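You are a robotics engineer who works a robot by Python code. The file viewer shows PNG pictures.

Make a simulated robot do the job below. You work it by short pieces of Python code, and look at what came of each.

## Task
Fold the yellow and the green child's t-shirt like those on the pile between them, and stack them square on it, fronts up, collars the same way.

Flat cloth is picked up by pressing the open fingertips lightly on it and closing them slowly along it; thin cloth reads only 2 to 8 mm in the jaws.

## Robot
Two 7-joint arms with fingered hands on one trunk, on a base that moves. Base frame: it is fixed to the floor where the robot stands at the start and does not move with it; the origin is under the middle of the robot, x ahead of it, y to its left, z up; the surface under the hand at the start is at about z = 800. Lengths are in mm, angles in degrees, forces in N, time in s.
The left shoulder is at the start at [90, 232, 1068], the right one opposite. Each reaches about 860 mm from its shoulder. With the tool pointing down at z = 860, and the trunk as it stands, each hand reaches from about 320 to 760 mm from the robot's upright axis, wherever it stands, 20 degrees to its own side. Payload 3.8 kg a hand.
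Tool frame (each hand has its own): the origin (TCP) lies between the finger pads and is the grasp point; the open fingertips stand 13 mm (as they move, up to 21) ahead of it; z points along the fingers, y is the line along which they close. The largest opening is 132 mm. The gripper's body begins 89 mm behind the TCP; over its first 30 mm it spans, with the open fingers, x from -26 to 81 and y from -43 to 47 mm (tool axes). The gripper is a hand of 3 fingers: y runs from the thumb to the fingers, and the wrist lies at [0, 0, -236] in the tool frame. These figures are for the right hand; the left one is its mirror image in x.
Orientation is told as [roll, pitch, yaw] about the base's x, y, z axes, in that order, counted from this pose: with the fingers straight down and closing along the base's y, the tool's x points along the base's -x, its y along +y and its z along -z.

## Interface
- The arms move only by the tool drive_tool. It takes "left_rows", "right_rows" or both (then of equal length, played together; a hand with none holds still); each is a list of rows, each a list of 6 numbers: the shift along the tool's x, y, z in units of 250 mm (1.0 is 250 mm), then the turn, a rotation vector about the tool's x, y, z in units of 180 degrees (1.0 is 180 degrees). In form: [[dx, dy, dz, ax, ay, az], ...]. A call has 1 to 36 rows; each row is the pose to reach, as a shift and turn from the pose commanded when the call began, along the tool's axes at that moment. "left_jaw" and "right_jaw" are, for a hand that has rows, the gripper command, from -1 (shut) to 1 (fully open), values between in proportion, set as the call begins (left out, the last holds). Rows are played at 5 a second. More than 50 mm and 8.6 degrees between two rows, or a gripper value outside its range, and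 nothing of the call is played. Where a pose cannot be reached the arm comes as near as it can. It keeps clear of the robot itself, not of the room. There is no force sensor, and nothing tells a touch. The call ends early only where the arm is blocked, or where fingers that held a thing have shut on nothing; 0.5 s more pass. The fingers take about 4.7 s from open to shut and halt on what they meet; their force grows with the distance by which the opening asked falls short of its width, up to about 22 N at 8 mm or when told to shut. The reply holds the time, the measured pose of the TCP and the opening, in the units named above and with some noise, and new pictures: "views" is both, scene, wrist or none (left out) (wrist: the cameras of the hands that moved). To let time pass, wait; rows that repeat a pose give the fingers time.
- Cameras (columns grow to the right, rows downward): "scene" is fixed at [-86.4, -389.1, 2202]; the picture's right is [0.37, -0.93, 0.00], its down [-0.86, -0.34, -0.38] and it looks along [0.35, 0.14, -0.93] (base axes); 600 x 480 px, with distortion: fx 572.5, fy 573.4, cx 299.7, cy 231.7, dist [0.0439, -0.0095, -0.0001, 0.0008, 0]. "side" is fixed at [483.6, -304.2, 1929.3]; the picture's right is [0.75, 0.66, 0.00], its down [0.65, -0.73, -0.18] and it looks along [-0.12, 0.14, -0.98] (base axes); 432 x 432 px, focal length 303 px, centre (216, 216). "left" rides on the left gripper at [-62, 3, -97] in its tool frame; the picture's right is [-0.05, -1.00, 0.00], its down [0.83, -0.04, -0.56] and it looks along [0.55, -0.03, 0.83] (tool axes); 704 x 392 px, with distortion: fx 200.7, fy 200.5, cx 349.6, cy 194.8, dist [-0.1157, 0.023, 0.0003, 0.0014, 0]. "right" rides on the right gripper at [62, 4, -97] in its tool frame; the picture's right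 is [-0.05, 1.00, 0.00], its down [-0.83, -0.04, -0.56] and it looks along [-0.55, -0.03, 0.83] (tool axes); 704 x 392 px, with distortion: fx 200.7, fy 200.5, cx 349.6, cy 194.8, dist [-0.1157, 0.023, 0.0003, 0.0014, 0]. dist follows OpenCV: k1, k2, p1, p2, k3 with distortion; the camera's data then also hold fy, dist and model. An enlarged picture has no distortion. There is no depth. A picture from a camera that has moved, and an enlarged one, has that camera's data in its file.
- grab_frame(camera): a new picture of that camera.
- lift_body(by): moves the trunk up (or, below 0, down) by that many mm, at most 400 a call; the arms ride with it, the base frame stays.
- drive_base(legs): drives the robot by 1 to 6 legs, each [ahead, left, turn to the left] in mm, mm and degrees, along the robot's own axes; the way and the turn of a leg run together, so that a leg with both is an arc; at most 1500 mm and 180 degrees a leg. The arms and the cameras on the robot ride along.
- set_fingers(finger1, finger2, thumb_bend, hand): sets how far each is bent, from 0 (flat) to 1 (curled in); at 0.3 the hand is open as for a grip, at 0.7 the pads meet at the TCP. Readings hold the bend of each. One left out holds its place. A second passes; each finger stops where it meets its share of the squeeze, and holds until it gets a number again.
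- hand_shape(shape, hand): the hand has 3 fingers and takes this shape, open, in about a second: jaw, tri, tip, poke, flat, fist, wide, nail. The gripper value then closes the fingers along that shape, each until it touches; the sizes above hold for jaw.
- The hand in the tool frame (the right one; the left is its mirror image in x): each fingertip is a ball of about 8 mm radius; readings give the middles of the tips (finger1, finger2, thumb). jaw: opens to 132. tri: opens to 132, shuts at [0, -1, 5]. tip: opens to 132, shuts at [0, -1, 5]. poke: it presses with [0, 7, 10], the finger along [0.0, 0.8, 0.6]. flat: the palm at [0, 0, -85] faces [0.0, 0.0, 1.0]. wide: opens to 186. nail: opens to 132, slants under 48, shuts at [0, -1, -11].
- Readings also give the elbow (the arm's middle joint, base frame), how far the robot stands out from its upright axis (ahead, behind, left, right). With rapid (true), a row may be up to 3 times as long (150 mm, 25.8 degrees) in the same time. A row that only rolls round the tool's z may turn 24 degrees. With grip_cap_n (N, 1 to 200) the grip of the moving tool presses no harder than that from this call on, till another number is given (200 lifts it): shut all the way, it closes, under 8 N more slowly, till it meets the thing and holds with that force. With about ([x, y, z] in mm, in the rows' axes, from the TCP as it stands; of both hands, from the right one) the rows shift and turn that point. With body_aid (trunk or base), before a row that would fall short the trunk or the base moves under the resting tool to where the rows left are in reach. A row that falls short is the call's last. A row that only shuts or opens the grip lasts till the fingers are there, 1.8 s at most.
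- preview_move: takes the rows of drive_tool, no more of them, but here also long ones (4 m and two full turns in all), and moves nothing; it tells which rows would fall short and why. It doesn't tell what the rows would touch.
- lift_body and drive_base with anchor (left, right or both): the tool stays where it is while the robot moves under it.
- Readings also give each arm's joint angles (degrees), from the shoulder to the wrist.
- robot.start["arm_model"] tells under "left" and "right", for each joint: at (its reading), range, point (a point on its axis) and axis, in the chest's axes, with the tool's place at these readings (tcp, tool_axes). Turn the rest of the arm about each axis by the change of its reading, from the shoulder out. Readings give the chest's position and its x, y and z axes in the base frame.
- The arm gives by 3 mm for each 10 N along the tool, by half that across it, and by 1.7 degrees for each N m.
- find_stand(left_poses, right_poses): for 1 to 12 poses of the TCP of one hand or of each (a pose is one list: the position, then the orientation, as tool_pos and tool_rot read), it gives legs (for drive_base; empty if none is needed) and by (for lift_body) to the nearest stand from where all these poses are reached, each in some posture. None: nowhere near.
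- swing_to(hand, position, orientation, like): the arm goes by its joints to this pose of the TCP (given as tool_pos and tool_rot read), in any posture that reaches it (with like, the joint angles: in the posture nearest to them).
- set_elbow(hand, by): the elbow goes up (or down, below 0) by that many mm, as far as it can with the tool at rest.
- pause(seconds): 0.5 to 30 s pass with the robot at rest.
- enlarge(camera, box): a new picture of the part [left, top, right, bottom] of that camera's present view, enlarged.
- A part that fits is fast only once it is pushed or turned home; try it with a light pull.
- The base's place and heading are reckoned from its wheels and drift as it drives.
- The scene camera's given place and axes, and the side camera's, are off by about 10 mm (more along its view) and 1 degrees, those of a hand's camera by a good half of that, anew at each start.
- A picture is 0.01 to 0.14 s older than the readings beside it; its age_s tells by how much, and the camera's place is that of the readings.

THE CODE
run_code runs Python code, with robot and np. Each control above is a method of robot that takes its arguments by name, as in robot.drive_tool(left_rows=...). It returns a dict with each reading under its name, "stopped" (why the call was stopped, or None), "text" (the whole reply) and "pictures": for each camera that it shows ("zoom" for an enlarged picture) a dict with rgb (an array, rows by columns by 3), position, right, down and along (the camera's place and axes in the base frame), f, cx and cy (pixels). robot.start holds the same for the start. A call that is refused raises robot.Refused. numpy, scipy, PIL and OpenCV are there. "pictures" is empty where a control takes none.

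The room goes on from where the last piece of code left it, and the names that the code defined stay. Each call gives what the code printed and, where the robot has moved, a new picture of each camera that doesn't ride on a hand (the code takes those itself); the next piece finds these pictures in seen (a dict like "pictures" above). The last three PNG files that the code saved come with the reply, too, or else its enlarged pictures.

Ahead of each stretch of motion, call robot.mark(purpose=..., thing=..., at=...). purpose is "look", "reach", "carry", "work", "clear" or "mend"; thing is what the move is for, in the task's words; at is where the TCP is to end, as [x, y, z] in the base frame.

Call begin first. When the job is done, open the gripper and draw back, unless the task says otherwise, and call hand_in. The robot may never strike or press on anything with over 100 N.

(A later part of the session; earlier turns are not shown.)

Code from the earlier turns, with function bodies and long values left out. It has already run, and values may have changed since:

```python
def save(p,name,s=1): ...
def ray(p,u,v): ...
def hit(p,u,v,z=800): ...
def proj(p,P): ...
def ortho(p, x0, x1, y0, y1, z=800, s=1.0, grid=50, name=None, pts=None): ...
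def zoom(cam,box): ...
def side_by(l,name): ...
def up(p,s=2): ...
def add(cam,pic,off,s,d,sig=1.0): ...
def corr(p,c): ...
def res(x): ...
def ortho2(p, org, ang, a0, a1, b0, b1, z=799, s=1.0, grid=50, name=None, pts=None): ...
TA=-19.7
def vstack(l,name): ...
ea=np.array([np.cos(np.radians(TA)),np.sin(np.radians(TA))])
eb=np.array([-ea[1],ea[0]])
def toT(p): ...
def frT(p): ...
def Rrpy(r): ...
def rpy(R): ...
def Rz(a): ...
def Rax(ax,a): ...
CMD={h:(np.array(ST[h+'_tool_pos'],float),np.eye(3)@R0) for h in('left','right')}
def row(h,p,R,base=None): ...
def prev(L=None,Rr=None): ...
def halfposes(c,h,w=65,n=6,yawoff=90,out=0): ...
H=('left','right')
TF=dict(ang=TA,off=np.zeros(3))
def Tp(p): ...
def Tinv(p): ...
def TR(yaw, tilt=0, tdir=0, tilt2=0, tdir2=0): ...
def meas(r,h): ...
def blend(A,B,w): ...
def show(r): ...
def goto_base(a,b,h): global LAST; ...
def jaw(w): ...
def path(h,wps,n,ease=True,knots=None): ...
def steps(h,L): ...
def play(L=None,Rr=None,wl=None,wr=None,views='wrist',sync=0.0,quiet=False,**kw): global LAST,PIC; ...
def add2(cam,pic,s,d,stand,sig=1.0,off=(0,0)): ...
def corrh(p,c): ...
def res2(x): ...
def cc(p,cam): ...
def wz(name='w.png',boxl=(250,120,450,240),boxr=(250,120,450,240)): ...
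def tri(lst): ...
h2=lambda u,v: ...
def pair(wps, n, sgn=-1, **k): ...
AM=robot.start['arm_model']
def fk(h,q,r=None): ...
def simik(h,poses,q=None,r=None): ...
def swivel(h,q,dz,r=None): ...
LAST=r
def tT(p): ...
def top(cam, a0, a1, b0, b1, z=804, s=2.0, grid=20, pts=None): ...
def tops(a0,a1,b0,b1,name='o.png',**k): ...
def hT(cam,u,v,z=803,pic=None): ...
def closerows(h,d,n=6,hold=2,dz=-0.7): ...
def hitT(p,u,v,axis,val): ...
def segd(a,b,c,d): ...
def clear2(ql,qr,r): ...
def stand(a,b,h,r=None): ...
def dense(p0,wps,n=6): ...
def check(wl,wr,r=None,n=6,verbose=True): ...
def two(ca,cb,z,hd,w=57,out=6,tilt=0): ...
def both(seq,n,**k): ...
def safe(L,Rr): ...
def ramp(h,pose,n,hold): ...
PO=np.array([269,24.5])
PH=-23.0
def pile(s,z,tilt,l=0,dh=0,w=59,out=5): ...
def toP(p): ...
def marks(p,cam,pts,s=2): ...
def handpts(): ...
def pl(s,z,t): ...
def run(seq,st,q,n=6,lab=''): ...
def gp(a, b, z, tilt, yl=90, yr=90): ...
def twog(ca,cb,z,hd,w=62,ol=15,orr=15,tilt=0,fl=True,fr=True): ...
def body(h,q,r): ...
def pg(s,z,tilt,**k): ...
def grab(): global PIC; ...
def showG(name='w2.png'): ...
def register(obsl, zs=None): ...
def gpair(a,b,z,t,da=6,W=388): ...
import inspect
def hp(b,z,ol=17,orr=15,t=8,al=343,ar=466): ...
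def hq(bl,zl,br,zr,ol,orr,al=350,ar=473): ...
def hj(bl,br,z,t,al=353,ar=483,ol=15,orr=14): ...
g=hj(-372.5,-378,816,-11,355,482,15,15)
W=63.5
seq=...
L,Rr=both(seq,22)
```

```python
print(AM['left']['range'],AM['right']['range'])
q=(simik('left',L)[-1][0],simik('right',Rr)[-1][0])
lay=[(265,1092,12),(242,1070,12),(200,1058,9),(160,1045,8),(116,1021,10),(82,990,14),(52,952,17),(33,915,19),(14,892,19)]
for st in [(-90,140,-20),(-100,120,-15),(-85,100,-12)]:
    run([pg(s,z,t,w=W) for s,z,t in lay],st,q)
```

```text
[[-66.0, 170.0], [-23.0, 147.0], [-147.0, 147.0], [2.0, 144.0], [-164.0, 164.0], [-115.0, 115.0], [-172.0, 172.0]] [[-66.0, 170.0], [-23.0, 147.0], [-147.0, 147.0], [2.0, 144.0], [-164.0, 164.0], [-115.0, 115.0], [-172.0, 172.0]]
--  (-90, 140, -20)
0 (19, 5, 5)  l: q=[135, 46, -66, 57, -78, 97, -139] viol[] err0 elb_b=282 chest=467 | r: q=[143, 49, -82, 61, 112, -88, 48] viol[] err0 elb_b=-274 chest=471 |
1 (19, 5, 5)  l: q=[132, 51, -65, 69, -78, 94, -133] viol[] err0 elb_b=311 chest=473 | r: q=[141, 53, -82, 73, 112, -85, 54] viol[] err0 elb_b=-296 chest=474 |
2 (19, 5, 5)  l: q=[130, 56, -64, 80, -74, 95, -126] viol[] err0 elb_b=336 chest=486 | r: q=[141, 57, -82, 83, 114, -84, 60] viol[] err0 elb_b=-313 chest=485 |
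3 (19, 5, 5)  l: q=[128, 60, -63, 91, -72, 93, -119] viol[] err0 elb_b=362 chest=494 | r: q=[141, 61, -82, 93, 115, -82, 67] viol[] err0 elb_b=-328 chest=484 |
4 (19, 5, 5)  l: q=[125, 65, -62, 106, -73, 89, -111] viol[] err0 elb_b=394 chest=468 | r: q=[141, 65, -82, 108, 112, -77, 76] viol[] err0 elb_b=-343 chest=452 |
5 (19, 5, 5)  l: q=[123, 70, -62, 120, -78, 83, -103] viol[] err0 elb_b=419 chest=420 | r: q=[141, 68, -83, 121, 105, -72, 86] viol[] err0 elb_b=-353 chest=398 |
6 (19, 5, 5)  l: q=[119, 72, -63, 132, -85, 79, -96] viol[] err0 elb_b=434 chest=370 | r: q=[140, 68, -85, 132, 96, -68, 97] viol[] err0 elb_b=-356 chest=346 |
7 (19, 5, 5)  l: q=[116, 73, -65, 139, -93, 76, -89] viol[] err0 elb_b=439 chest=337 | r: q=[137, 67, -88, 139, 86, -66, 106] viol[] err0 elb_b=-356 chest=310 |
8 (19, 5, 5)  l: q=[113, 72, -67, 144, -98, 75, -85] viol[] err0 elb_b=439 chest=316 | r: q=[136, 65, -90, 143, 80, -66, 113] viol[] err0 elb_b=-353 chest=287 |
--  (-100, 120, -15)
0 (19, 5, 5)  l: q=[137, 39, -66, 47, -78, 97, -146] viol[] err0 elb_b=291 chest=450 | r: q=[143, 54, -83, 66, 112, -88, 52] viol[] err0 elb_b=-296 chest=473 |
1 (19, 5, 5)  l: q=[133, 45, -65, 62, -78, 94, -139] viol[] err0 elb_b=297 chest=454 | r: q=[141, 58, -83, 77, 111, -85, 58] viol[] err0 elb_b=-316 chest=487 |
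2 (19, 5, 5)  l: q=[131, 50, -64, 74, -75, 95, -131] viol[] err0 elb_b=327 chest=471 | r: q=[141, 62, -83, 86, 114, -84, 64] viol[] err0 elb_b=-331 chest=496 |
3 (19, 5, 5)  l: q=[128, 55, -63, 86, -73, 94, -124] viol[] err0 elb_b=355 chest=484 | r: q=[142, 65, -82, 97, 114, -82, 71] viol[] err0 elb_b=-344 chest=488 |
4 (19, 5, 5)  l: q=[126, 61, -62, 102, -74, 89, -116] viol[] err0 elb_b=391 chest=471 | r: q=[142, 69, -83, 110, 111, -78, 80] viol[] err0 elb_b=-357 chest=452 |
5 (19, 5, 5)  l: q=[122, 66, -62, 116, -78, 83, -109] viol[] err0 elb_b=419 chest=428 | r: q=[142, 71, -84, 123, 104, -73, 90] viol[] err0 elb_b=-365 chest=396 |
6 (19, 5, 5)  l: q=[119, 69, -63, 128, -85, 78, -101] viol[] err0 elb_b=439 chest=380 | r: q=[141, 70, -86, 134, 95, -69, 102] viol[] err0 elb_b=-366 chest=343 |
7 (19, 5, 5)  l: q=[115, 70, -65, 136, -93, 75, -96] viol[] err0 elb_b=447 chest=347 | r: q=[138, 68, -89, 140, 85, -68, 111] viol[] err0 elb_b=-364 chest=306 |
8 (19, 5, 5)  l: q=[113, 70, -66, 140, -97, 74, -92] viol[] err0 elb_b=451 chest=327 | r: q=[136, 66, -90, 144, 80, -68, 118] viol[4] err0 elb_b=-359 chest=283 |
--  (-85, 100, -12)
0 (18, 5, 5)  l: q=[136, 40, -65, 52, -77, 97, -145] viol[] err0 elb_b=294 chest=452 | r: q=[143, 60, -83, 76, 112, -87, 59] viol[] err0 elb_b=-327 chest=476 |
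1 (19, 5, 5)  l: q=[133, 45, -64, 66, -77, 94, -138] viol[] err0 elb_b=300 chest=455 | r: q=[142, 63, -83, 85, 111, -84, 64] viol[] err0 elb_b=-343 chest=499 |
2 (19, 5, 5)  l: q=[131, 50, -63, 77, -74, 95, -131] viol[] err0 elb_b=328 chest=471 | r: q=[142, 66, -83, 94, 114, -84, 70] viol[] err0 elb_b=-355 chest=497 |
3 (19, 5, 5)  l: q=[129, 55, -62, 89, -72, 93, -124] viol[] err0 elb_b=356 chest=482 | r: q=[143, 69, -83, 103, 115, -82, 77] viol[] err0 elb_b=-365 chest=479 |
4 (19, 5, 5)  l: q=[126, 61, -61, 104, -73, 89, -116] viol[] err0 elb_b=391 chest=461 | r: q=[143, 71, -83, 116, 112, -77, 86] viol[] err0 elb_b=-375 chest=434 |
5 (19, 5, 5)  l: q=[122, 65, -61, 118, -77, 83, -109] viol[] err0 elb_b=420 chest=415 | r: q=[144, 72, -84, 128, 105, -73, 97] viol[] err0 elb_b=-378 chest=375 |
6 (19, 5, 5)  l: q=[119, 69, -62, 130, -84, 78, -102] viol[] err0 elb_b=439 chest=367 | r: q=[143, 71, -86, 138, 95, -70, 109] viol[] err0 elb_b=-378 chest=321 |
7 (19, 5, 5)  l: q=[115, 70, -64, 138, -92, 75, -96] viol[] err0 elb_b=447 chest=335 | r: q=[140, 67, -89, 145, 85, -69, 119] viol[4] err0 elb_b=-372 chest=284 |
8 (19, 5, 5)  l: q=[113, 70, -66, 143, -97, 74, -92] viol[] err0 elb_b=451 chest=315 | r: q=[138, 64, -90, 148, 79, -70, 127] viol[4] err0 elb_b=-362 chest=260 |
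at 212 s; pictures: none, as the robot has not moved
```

```python
st=(-112,148,-20)
u=np.array([np.cos(np.radians(PH)),np.sin(np.radians(PH)),0]); c=np.r_[PO,0]+268*u
rel=Rz(-st[2])@(c-[st[0],st[1],0]); cur=np.array([-61.8,-236.9,0])+Rz(5)@rel; print(rel,cur)
seq=[twog(418,-376,985,87,W,22,8),twog(442,-340,1060,72,W,22,8),twog(500,-268,1100,42,W,19,11,tilt=3),twog(cur[0],cur[1],1116,PH-st[2]+5,W,15,15,tilt=12)]
L,Rr=both(seq,24)
ok=safe(L,Rr)
q=(simik('left',L)[-1][0],simik('right',Rr)[-1][0]); print(q)
run([pg(s,z,t,w=W) for s,z,t in [lay[0],lay[4],lay[-1]]],st,q)
if ok:
    robot.mark(purpose="carry",thing="green t-shirt",at=[float(v) for v in L[-1][0]])
    r=play(L,Rr)
    vstack([up(PIC['left']),up(PIC['right'])],'w2.png')
```

```text
[667.9   0.2   0. ] [ 603.5 -178.5    0. ]
ok every row is in reach clear (18, 5, 5) elbows 93 -607 [34.4, 7.5, 25.7, 7.5]
(array([ 139.9,   38. ,  -67.7,   36.2,  -79.2,   99.5, -150.3]), array([144.3,  41.3, -82.1,  43.4, 112.1, -93.2,  38.9]))
--  (-112, 148, -20)
0 (19, 5, 5)  l: q=[136, 42, -67, 46, -79, 97, -146] viol[] err0 elb_b=263 chest=447 | r: q=[142, 44, -82, 51, 112, -90, 42] viol[] err0 elb_b=-246 chest=453 |
1 (19, 5, 5)  l: q=[126, 64, -63, 101, -74, 88, -115] viol[] err0 elb_b=393 chest=473 | r: q=[140, 64, -82, 103, 112, -78, 72] viol[] err0 elb_b=-331 chest=466 |
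2 (19, 5, 5)  l: q=[114, 72, -69, 139, -98, 74, -89] viol[] err0 elb_b=447 chest=337 | r: q=[134, 65, -90, 139, 81, -65, 108] viol[] err0 elb_b=-348 chest=308 |
t 217.3 stopped None | base T [ -61.8 -236.9] 5.0 chest [-90.8, -210.0, 1051.9] trunk [-353.0, 129.0] out [710.0, 280.0, 320.0, 320.0]
  left T [ 601.6 -114.3 1115.8] err [ 0.3  0.7 -0.2] [-0.  -0.2  0.3] w 2.2 elbowT [ 303.4   38.  1200. ] q [140, 38, -67, 36, -80, 100, -150]
     tips [[-12.3, 2.0, 4.8], [12.7, 2.6, 4.2], [-0.2, -13.9, 2.3]] [0.72, 0.73, 0.66]
  right T [ 606.2 -241.4 1115.3] err [ 0.4  0.6 -0.7] [-0.2  0.   0.2] w 0.0 elbowT [ 335.  -462.9 1223.8] q [146, 41, -86, 43, 115, -92, 38]
     tips [[11.5, 5.1, 6.5], [-12.2, 5.5, 5.7], [0.2, -13.8, 5.3]] [0.71, 0.71, 0.68]
at 217 s; pictures: scene, side, w2.png
```

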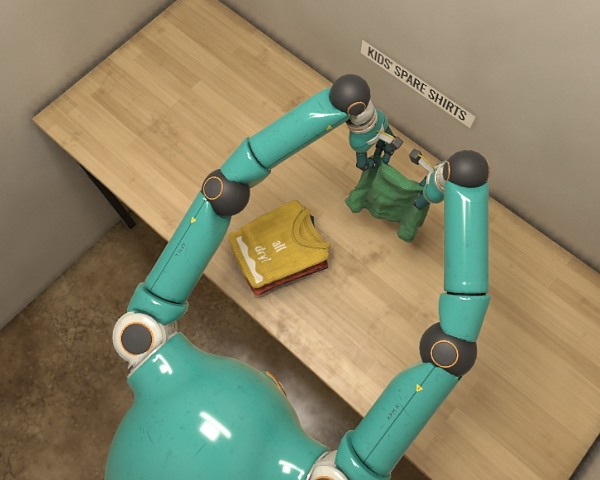

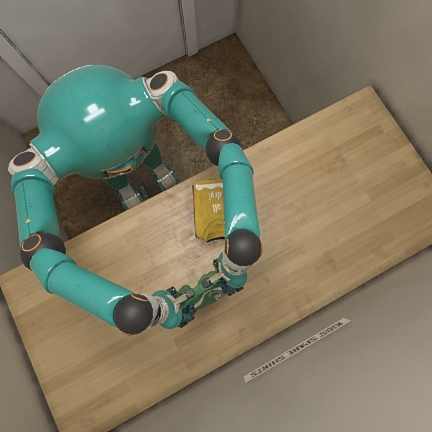

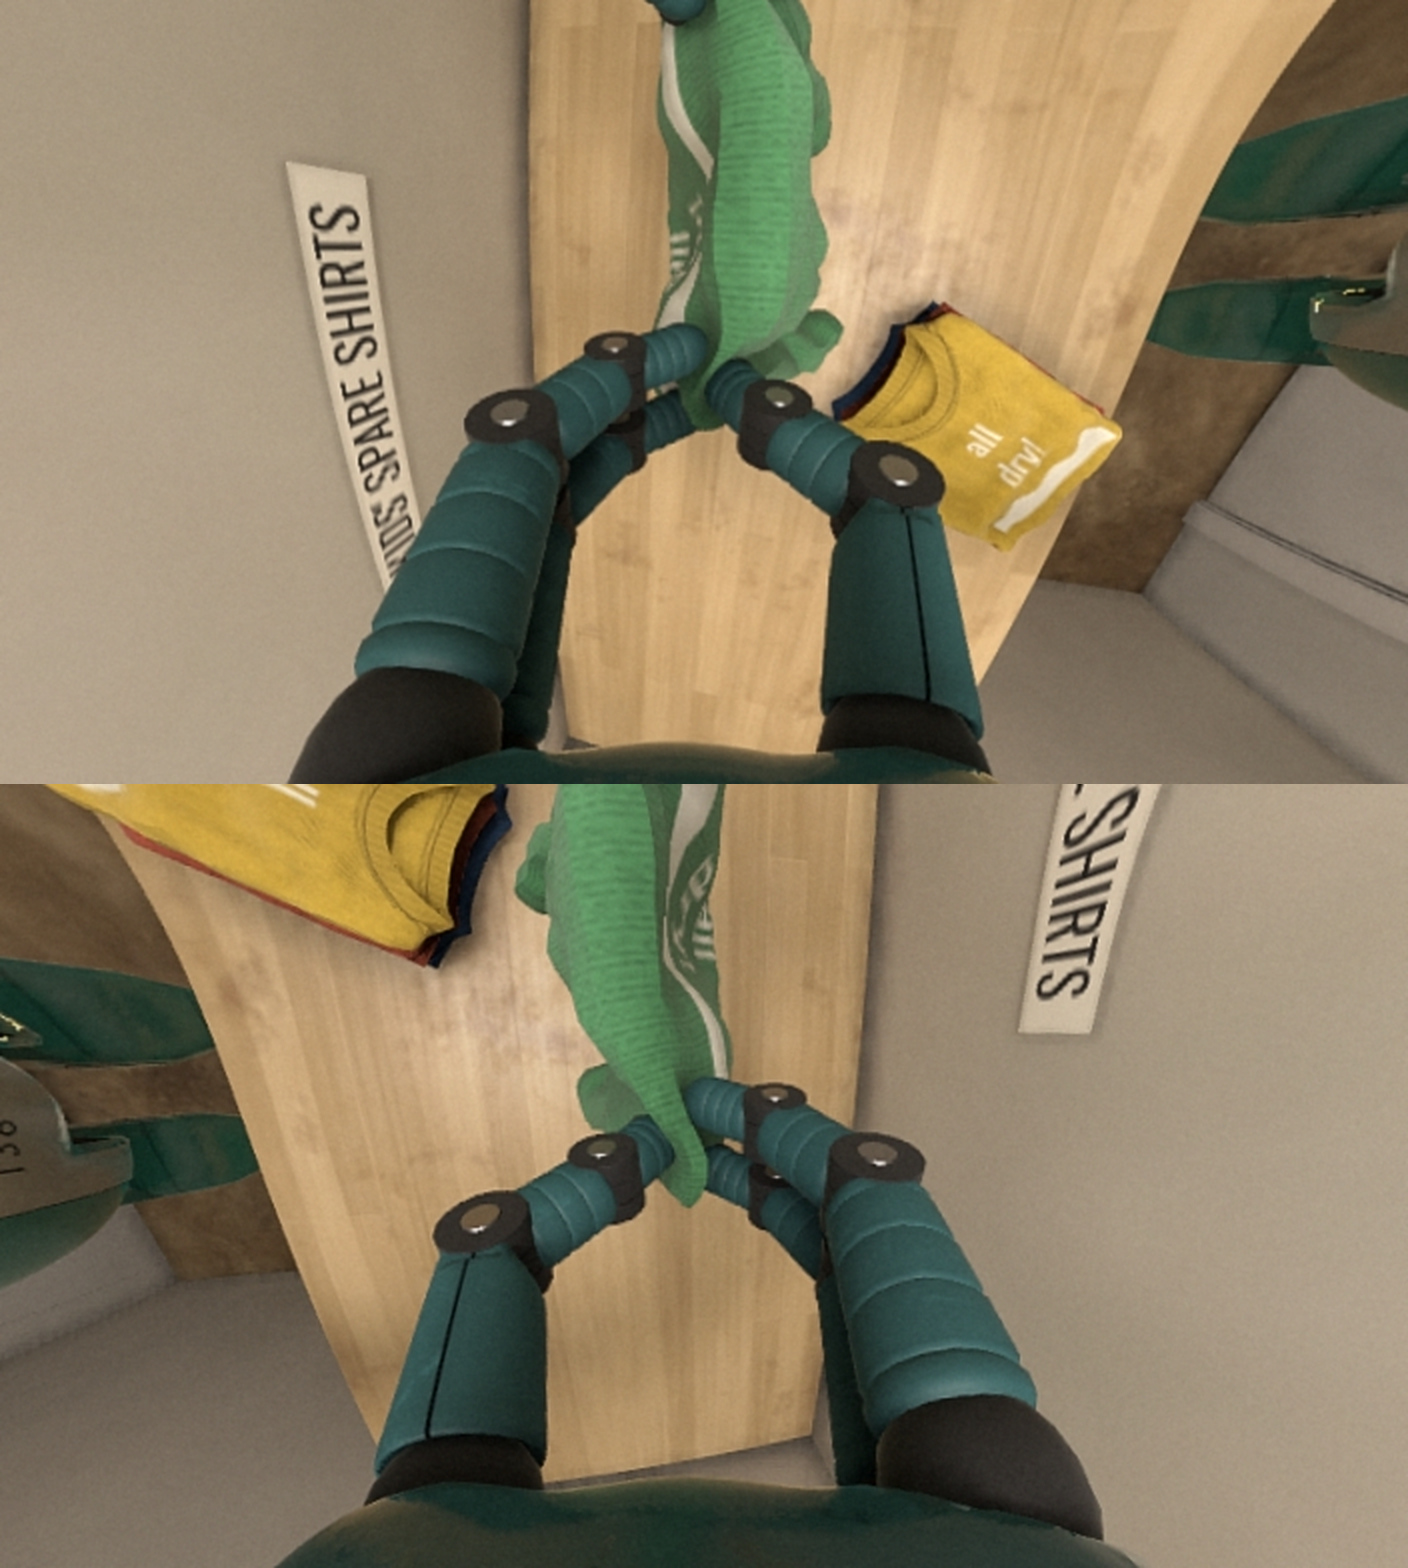

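```python
a=zoom('scene',[330,140,450,250]); b=zoom('side',[160,255,260,340]); side_by([a,b],'z.png')
ZA,ZB=a,b
print(a['rgb'].shape,b['rgb'].shape)
wz(boxl=(320,0,460,210),boxr=(240,0,380,210))
```

```text
(479, 600, 3) (432, 432, 3)
at 218 s; pictures: z.png, w.png
```

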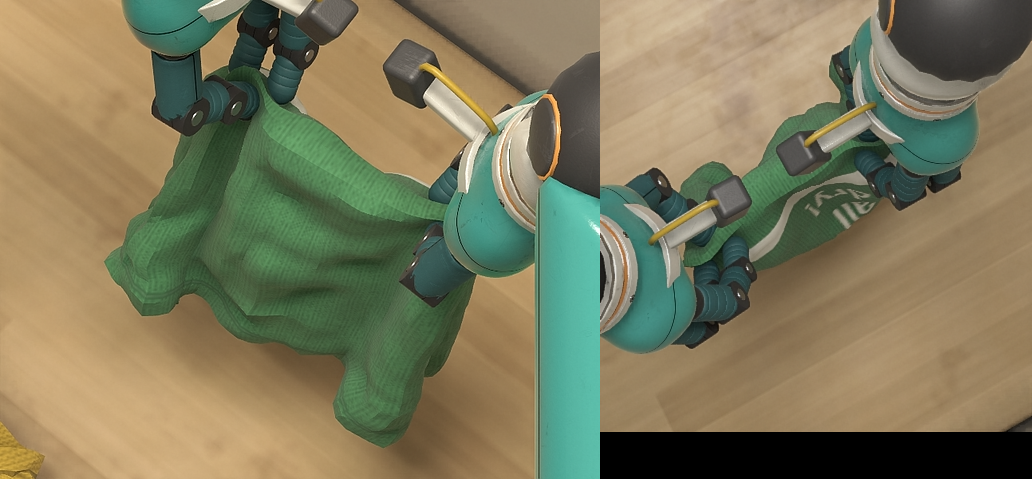

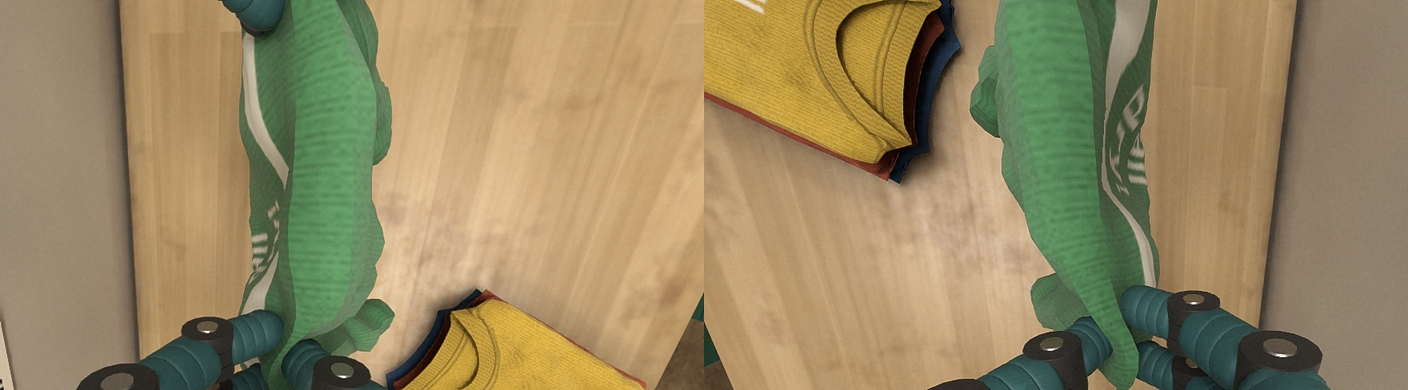

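```python
robot.mark(purpose="carry",thing="green t-shirt",at=[float(v) for v in pg(268,1116,12,w=W)[0][0]])
r=goto_base(*st)
grab()
vstack([up(PIC['left']),up(PIC['right'])],'w2.png')
a=zoom('scene',[260,130,390,260]); b=zoom('side',[170,200,280,310]); side_by([a,b],'z.png'); ZA,ZB=a,b
```

```text
t 222.3 stopped None | base T [-108.8  132.8] -20.3 chest [-19.2, 139.0, 1051.9] trunk [-353.0, 129.0] out [710.0, 280.0, 320.0, 320.0]
  left T [ 546.3  -36.2 1115.6] err [ 1.7  2.1 -0.2] [-0.  -0.1  0.1] w 2.2 elbowT [ 342.8  230.9 1200.2] q [140, 38, -67, 37, -80, 100, -150]
     tips [[-12.5, 0.9, 4.9], [12.2, 1.2, 3.9], [0.0, -12.6, 2.4]] [0.72, 0.73, 0.66]
  right T [ 496.8 -153.5 1115.1] err [ 2.1  1.8 -0.5] [-0.1  0.1  0.1] w 0.0 elbowT [ 157.1 -237.1 1223.9] q [145, 41, -86, 43, 115, -92, 38]
     tips [[11.5, 5.1, 6.5], [-12.2, 5.5, 5.7], [0.2, -13.8, 5.3]] [0.71, 0.71, 0.68]
at 223 s; pictures: scene, side, w2.png, z.png
```

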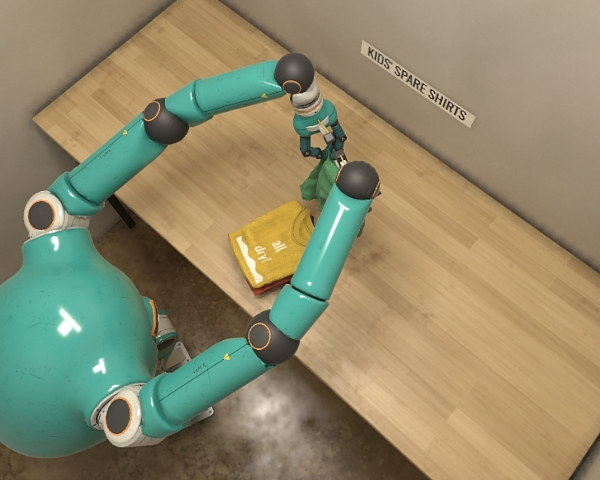

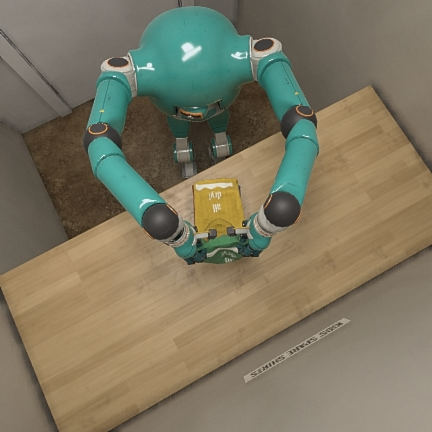

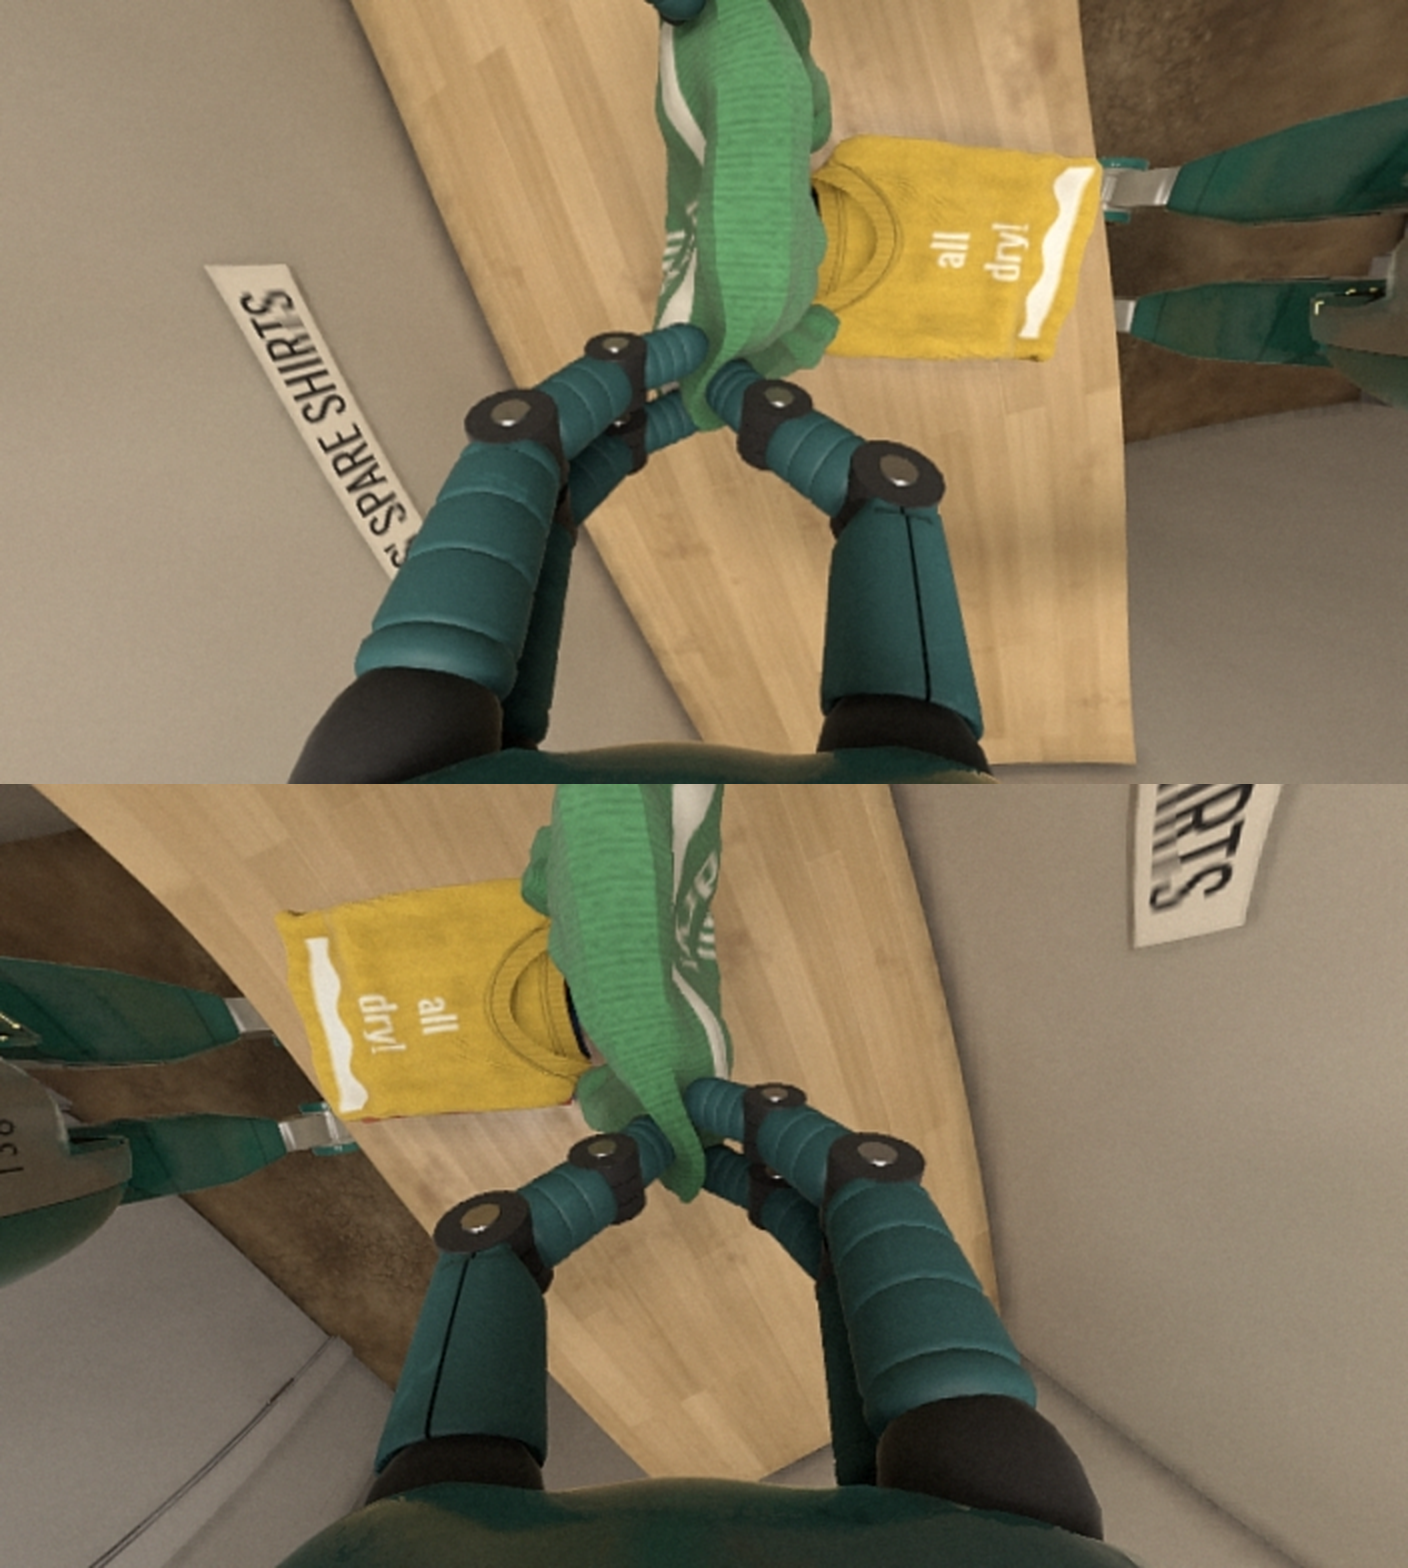

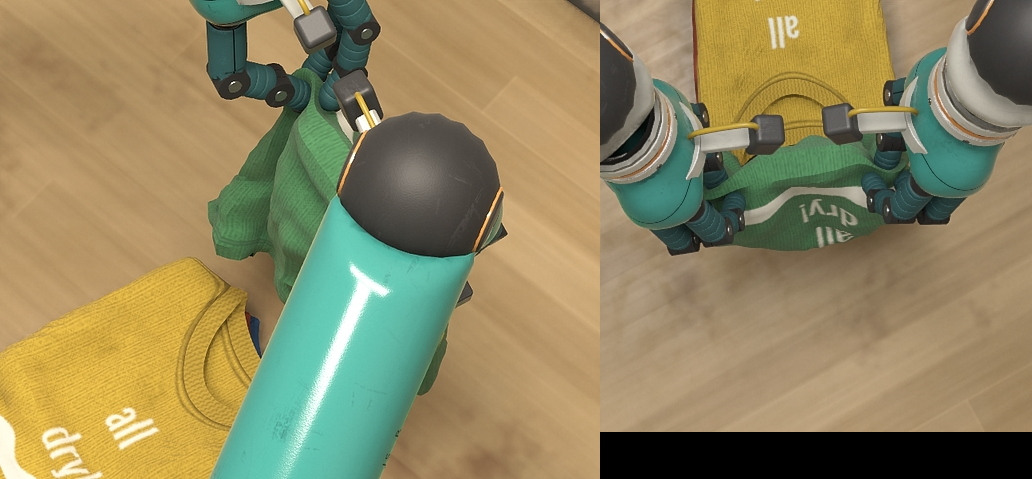

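```python
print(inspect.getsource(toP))
cl,cr=cc(PIC['left'],'left'),cc(PIC['right'],'right')
def t2(l,r_):
    X,e=tri([(cl,*h2(*l)),(cr,*h2(r_[0],r_[1]-784))]); return Tinv(X).round(1),np.round(toP(X),1),e
for n,l,r_ in [('print lower left',(1038,339),(307,940)),('print lower right',(1092,168),(341,1112)),('print upper left',(1021,336),(328,938)),('print upper right',(1066,168),(366,1105)),('corner nl',(1050,360),(277,913)),('corner nr',(1102,160),(345,1120)),('neck low',(902,238),(487,1008)),('hem left',(838,320),(522,885)),('hem right',(831,110),(578,1085))]:
    print(n,*t2(l,r_))
for h in H: print(h,np.round(toP(meas(LAST,h)[0]),1))
a=zoom('left',[390,50,570,190]); b=zoom('right',[130,40,310,180]); side_by([a,b],'w.png'); HA,HB=a,b; print(a['rgb'].shape)
```

```text
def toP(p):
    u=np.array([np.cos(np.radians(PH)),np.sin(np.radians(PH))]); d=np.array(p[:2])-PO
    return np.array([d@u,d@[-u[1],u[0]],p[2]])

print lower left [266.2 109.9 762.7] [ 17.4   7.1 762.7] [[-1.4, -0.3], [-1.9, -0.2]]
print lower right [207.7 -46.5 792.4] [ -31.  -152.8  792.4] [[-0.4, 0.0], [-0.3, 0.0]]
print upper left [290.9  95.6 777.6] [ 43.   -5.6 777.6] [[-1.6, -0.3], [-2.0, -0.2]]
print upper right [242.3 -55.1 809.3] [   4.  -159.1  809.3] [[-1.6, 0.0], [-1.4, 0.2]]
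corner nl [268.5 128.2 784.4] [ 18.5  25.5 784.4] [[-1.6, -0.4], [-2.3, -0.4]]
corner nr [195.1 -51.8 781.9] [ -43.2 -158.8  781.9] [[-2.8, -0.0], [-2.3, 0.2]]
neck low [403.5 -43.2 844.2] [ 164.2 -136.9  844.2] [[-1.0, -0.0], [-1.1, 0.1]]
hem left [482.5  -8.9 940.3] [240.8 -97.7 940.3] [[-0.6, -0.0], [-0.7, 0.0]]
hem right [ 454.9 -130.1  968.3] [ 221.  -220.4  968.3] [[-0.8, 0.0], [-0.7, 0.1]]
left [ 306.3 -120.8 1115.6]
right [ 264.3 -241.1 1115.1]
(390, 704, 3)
at 223 s; pictures: w.png
```

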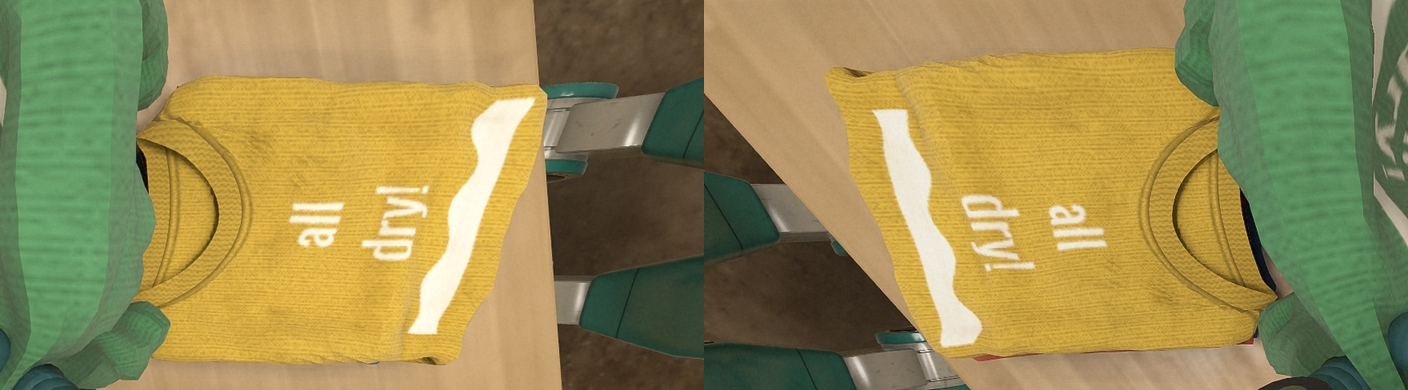

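```python
FA=zoom('scene',[220,190,340,300]); FB=zoom('side',[180,165,260,245]); side_by([FA,FB],'z.png'); print(FA['rgb'].shape,FB['rgb'].shape)
```

```text
(479, 600, 3) (432, 432, 3)
at 223 s; pictures: z.png
```

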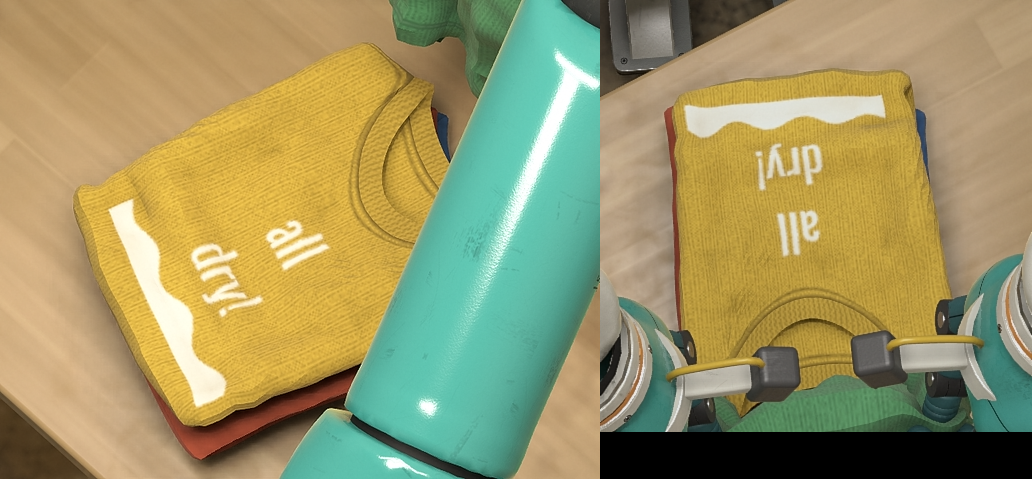

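```python
ca_,cb_=cc(FA,'scene'),cc(FB,'side')
def toT0(X): return np.array([X[:2]@ea[:2],X[:2]@eb[:2],X[2]])
pts={}
for n,a,b in [('ll',(109,210),(883,96)),('ul',(132,199),(884,117)),('lr',(195,407),(686,107)),('ur',(223,396),(690,134)),('l1',(328,249),(782,254)),('a',(267,236),(819,214)),('neck',(351,182),(806,289))]:
    X,e=tri([(ca_,*a),(cb_,b[0]-600,b[1])]); pts[n]=toT0(X); print(n,pts[n].round(1),toP(pts[n]).round(1),e)
ha,hb=cc(HA,'left'),cc(HB,'right')
obs=[(ha,(436,333),'ll'),(ha,(409,331),'ul'),(ha,(533,98),'lr'),(ha,(495,100),'ur'),(hb,(874-704,110),'ll'),(hb,(906-704,110),'ul'),(hb,(941-704,346),'lr'),(hb,(977-704,342),'ur'),(ha,(251,208),'neck'),(hb,(1150-704,222),'neck')]
for p,uv,n in obs:
    X=Tinv(hit(p,*uv,pts[n][2])); print(n,(toP(X)-toP(pts[n])).round(1))
```

```text
ll [308.1  77.3 860.4] [ 15.3  63.9 860.4] [[-0.2, -0.1], [-0.1, -0.0]]
ul [321.5  70.8 862.3] [ 30.2  63.2 862.3] [[0.6, 0.2], [0.4, -0.6]]
lr [253.4 -44.2 870.1] [ 12.5 -69.4 870.1] [[1.0, 0.3], [0.5, -0.8]]
ur [269.4 -50.  863.6] [ 29.5 -68.5 863.6] [[1.2, 0.4], [0.7, -1.0]]
l1 [372.3 -35.5 865.2] [118.5 -14.9 865.2] [[0.1, -0.0], [0.1, -0.2]]
a [358.    0.3 852.5] [ 91.4  12.5 852.5] [[-0.6, -0.3], [-0.3, 0.3]]
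neck [403.8 -32.  899.5] [146.2   0.7 899.5] [[7.4, 2.2], [3.9, -5.6]]
ll [ 7.3 -0.9  0. ]
ul [ 9.6 -0.6  0. ]
lr [ 8.1 -1.8  0. ]
ur [ 5.3 -3.4  0. ]
ll [ 13.2 -12.4   0. ]
ul [ 15.1 -12.2   0. ]
lr [ 10.5 -12.2   0. ]
ur [ 10.3 -13.    0. ]
neck [17.8 -9.   0. ]
neck [ 25.5 -16.3   0. ]
at 223 s; pictures: none, as the robot has not moved
```

```python
TF0=dict(TF)
register([('left',1038,339,pts['ll']),('left',1021,336,pts['ul']),('left',1092,168,pts['lr']),('left',1066,168,pts['ur']),('right',307,156,pts['ll']),('right',328,154,pts['ul']),('right',341,328,pts['lr']),('right',366,321,pts['ur'])])
for h in H: print(h,toP(Tinv(meas(LAST,h)[0])).round(1))
A=cc(zoom('scene',[292,165,332,205]),'scene'); B=cc(zoom('left',[370,140,430,200]),'left'); C=cc(zoom('right',[245,10,305,70]),'right'); D=cc(zoom('right',[275,125,335,185]),'right')
side_by([A,B],'z.png'); side_by([C,D],'w.png'); print(A['rgb'].shape,B['rgb'].shape)
```

```text
reg [2.51, -12.96, -0.36] [-1.2 -5.9 -0.5 -5.5 -0.  -5.6 -1.7 -4.8 -1.5 -1.8 -2.6 -1.3 -0.2 -1.3 -0.7 -0.1 -0.5]
left [ 267.2   63.5 1115.6]
right [ 268.3  -63.8 1115.1]
(479, 600, 3) (390, 704, 3)
at 223 s; pictures: z.png, w.png
```

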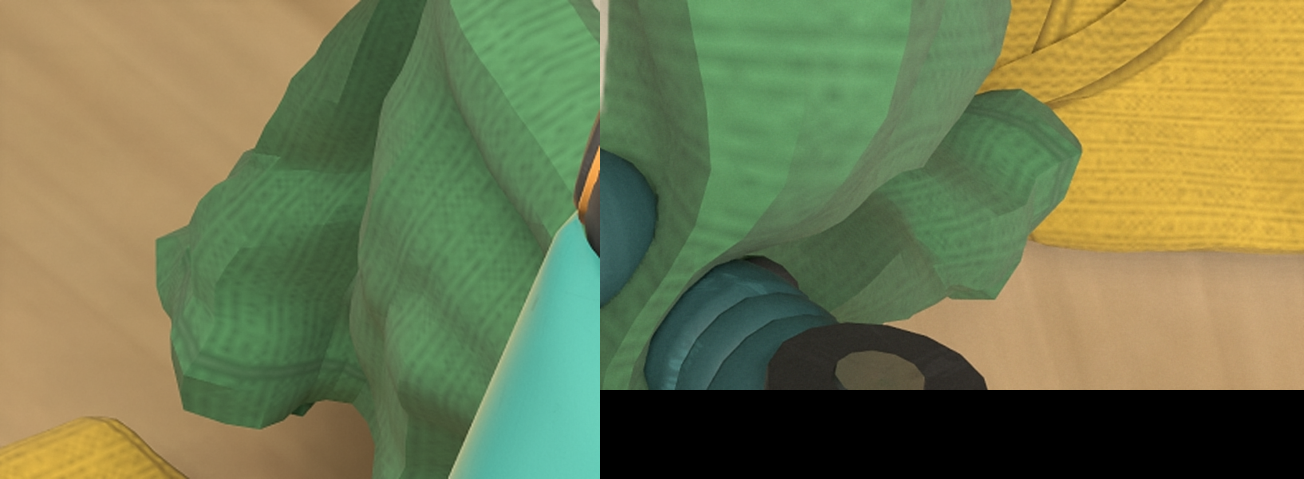

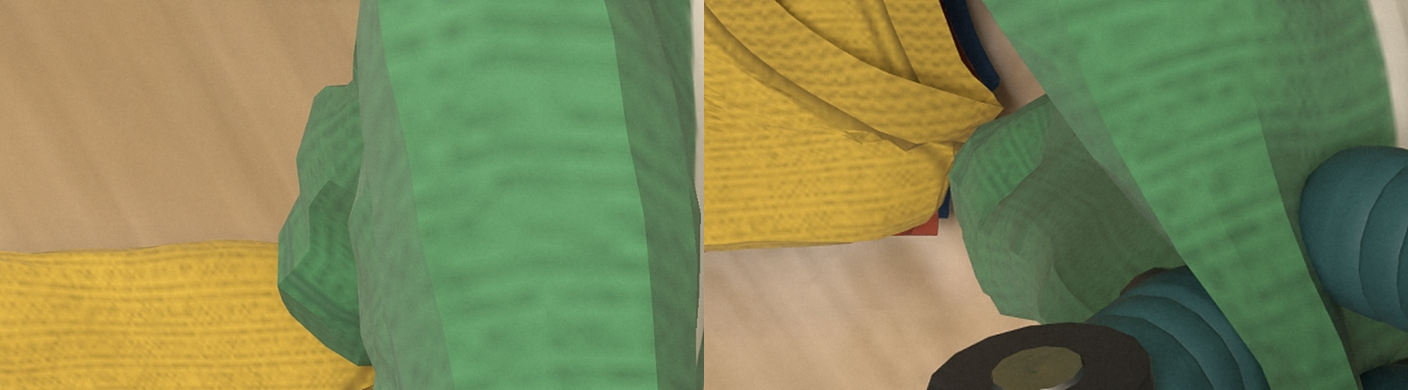

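```python
za,zb=cc(ZA,'scene'),cc(ZB,'side')
Xs=[]
for a,b in [((316,28),(840-600,122)),((355,97),(766-600,133))]:
    X,e=tri([(za,*a),(zb,*b)]); Xs.append(toP(toT0(X))); print(Xs[-1].round(1),e)
print('true mid',np.mean(Xs,0).round(1),'told cams',[toP(Tinv(PIC[h]['position'])).round(1) for h in H])
def told2true(p):
    q=dict(p); M=Rz(TA-TF['ang'])
    q['position']=frT(Tinv(p['position']))
    for k in('right','down','along'): q[k]=M@np.array(p[k])
    return q
Bt,Ct=told2true(B),told2true(C)
for a,b in [((184,409),(1081-600,148)),((262,428),(1025-600,89)),((156,240),(994-600,298)),((157,285),(1024-600,250)),((172,345),(1076-600,172))]:
    X,e=tri([(A,*a),(Bt,*b)]); print(toP(toT0(X)).round(1),e)
```

```text
[ 241.3   15.9 1250.3] [[-0.5, -0.2], [-0.2, 0.2]]
[ 242.6  -27.1 1245.6] [[0.3, 0.0], [0.1, -0.3]]
true mid [ 241.9   -5.6 1247.9] told cams [array([ 246.5,   27.9, 1224.3]), array([ 247.3,  -28.3, 1223.7])]
[195.9  64.6 927.3] [[-24.9, -13.5], [-13.8, -21.5]]
[209.1  54.  923.7] [[-21.8, -8.7], [-13.3, -16.3]]
[208.6 101.7 926.4] [[-18.5, -14.0], [-8.3, -18.3]]
[203.7  89.6 930.5] [[-15.9, -10.6], [-7.8, -14.9]]
[197.7  68.7 945.9] [[-15.3, -8.7], [-8.7, -14.1]]
at 223 s; pictures: none, as the robot has not moved
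```

```python
lv=np.array([-np.sin(np.radians(PH)),np.cos(np.radians(PH)),0])
TF['off']=TF['off']+Rz(TF['ang'])@(5*lv)
for h in H: CMD[h]=(meas(LAST,h)[0],CMD[h][1]); print(h,toP(Tinv(CMD[h][0])).round(1))
def pl(s,z,t,l=-1,ds=0,**k):
    c=np.r_[PO,0]+s*u+l*lv
    a,b=twog(c[0],c[1],z,PH,w=W,tilt=t,**k); d=Rz(TF['ang'])@u*ds
    return (a[0]+d,a[1]),(b[0]-d,b[1])
seq=[pl(284,1078,14),pl(280,1047,14),pl(240,1043,13)]
L,Rr=both(seq,10)
if safe(L,Rr):
    robot.mark(purpose="carry",thing="green t-shirt",at=[float(v) for v in L[-1][0]])
    r=play(L,Rr)
    vstack([up(PIC['left']),up(PIC['right'])],'w2.png')
    a=zoom('scene',[250,150,370,270]); b=zoom('side',[170,190,280,300]); side_by([a,b],'z.png'); ZA,ZB=a,b
```

```text
left [ 267.2   58.5 1115.6]
right [ 268.3  -68.8 1115.1]
ok every row is in reach clear (19, 5, 5) elbows 311 -286 [20.3, 0.7, 20.2, 0.7]
t 225.6 stopped None | base T [-118.3  139. ] -19.9 chest [-19.0, 139.5, 1052.6] trunk [-353.0, 129.0] out [680.0, 280.0, 400.0, 390.0]
  left T [ 514.5  -11.3 1042.8] err [ 0.2  0.5 -0.2] [-0.3 -0.   0.2] w 2.2 elbowT [ 362.8  313.2 1156.1] q [128, 51, -65, 68, -80, 91, -136]
     tips [[-12.5, 0.9, 4.9], [12.2, 1.2, 3.9], [0.0, -12.6, 2.4]] [0.72, 0.73, 0.66]
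  right T [ 464.3 -127.7 1042.6] err [-0.4  1.  -0.4] [-0.1 -0.3  0.3] w 0.0 elbowT [ 127.5 -288.4 1203.1] q [140, 52, -86, 71, 112, -80, 51]
     tips [[11.5, 5.1, 6.5], [-12.2, 5.5, 5.7], [-0.1, -13.3, 4.6]] [0.71, 0.71, 0.68]
at 227 s; pictures: scene, side, w2.png, z.png
```

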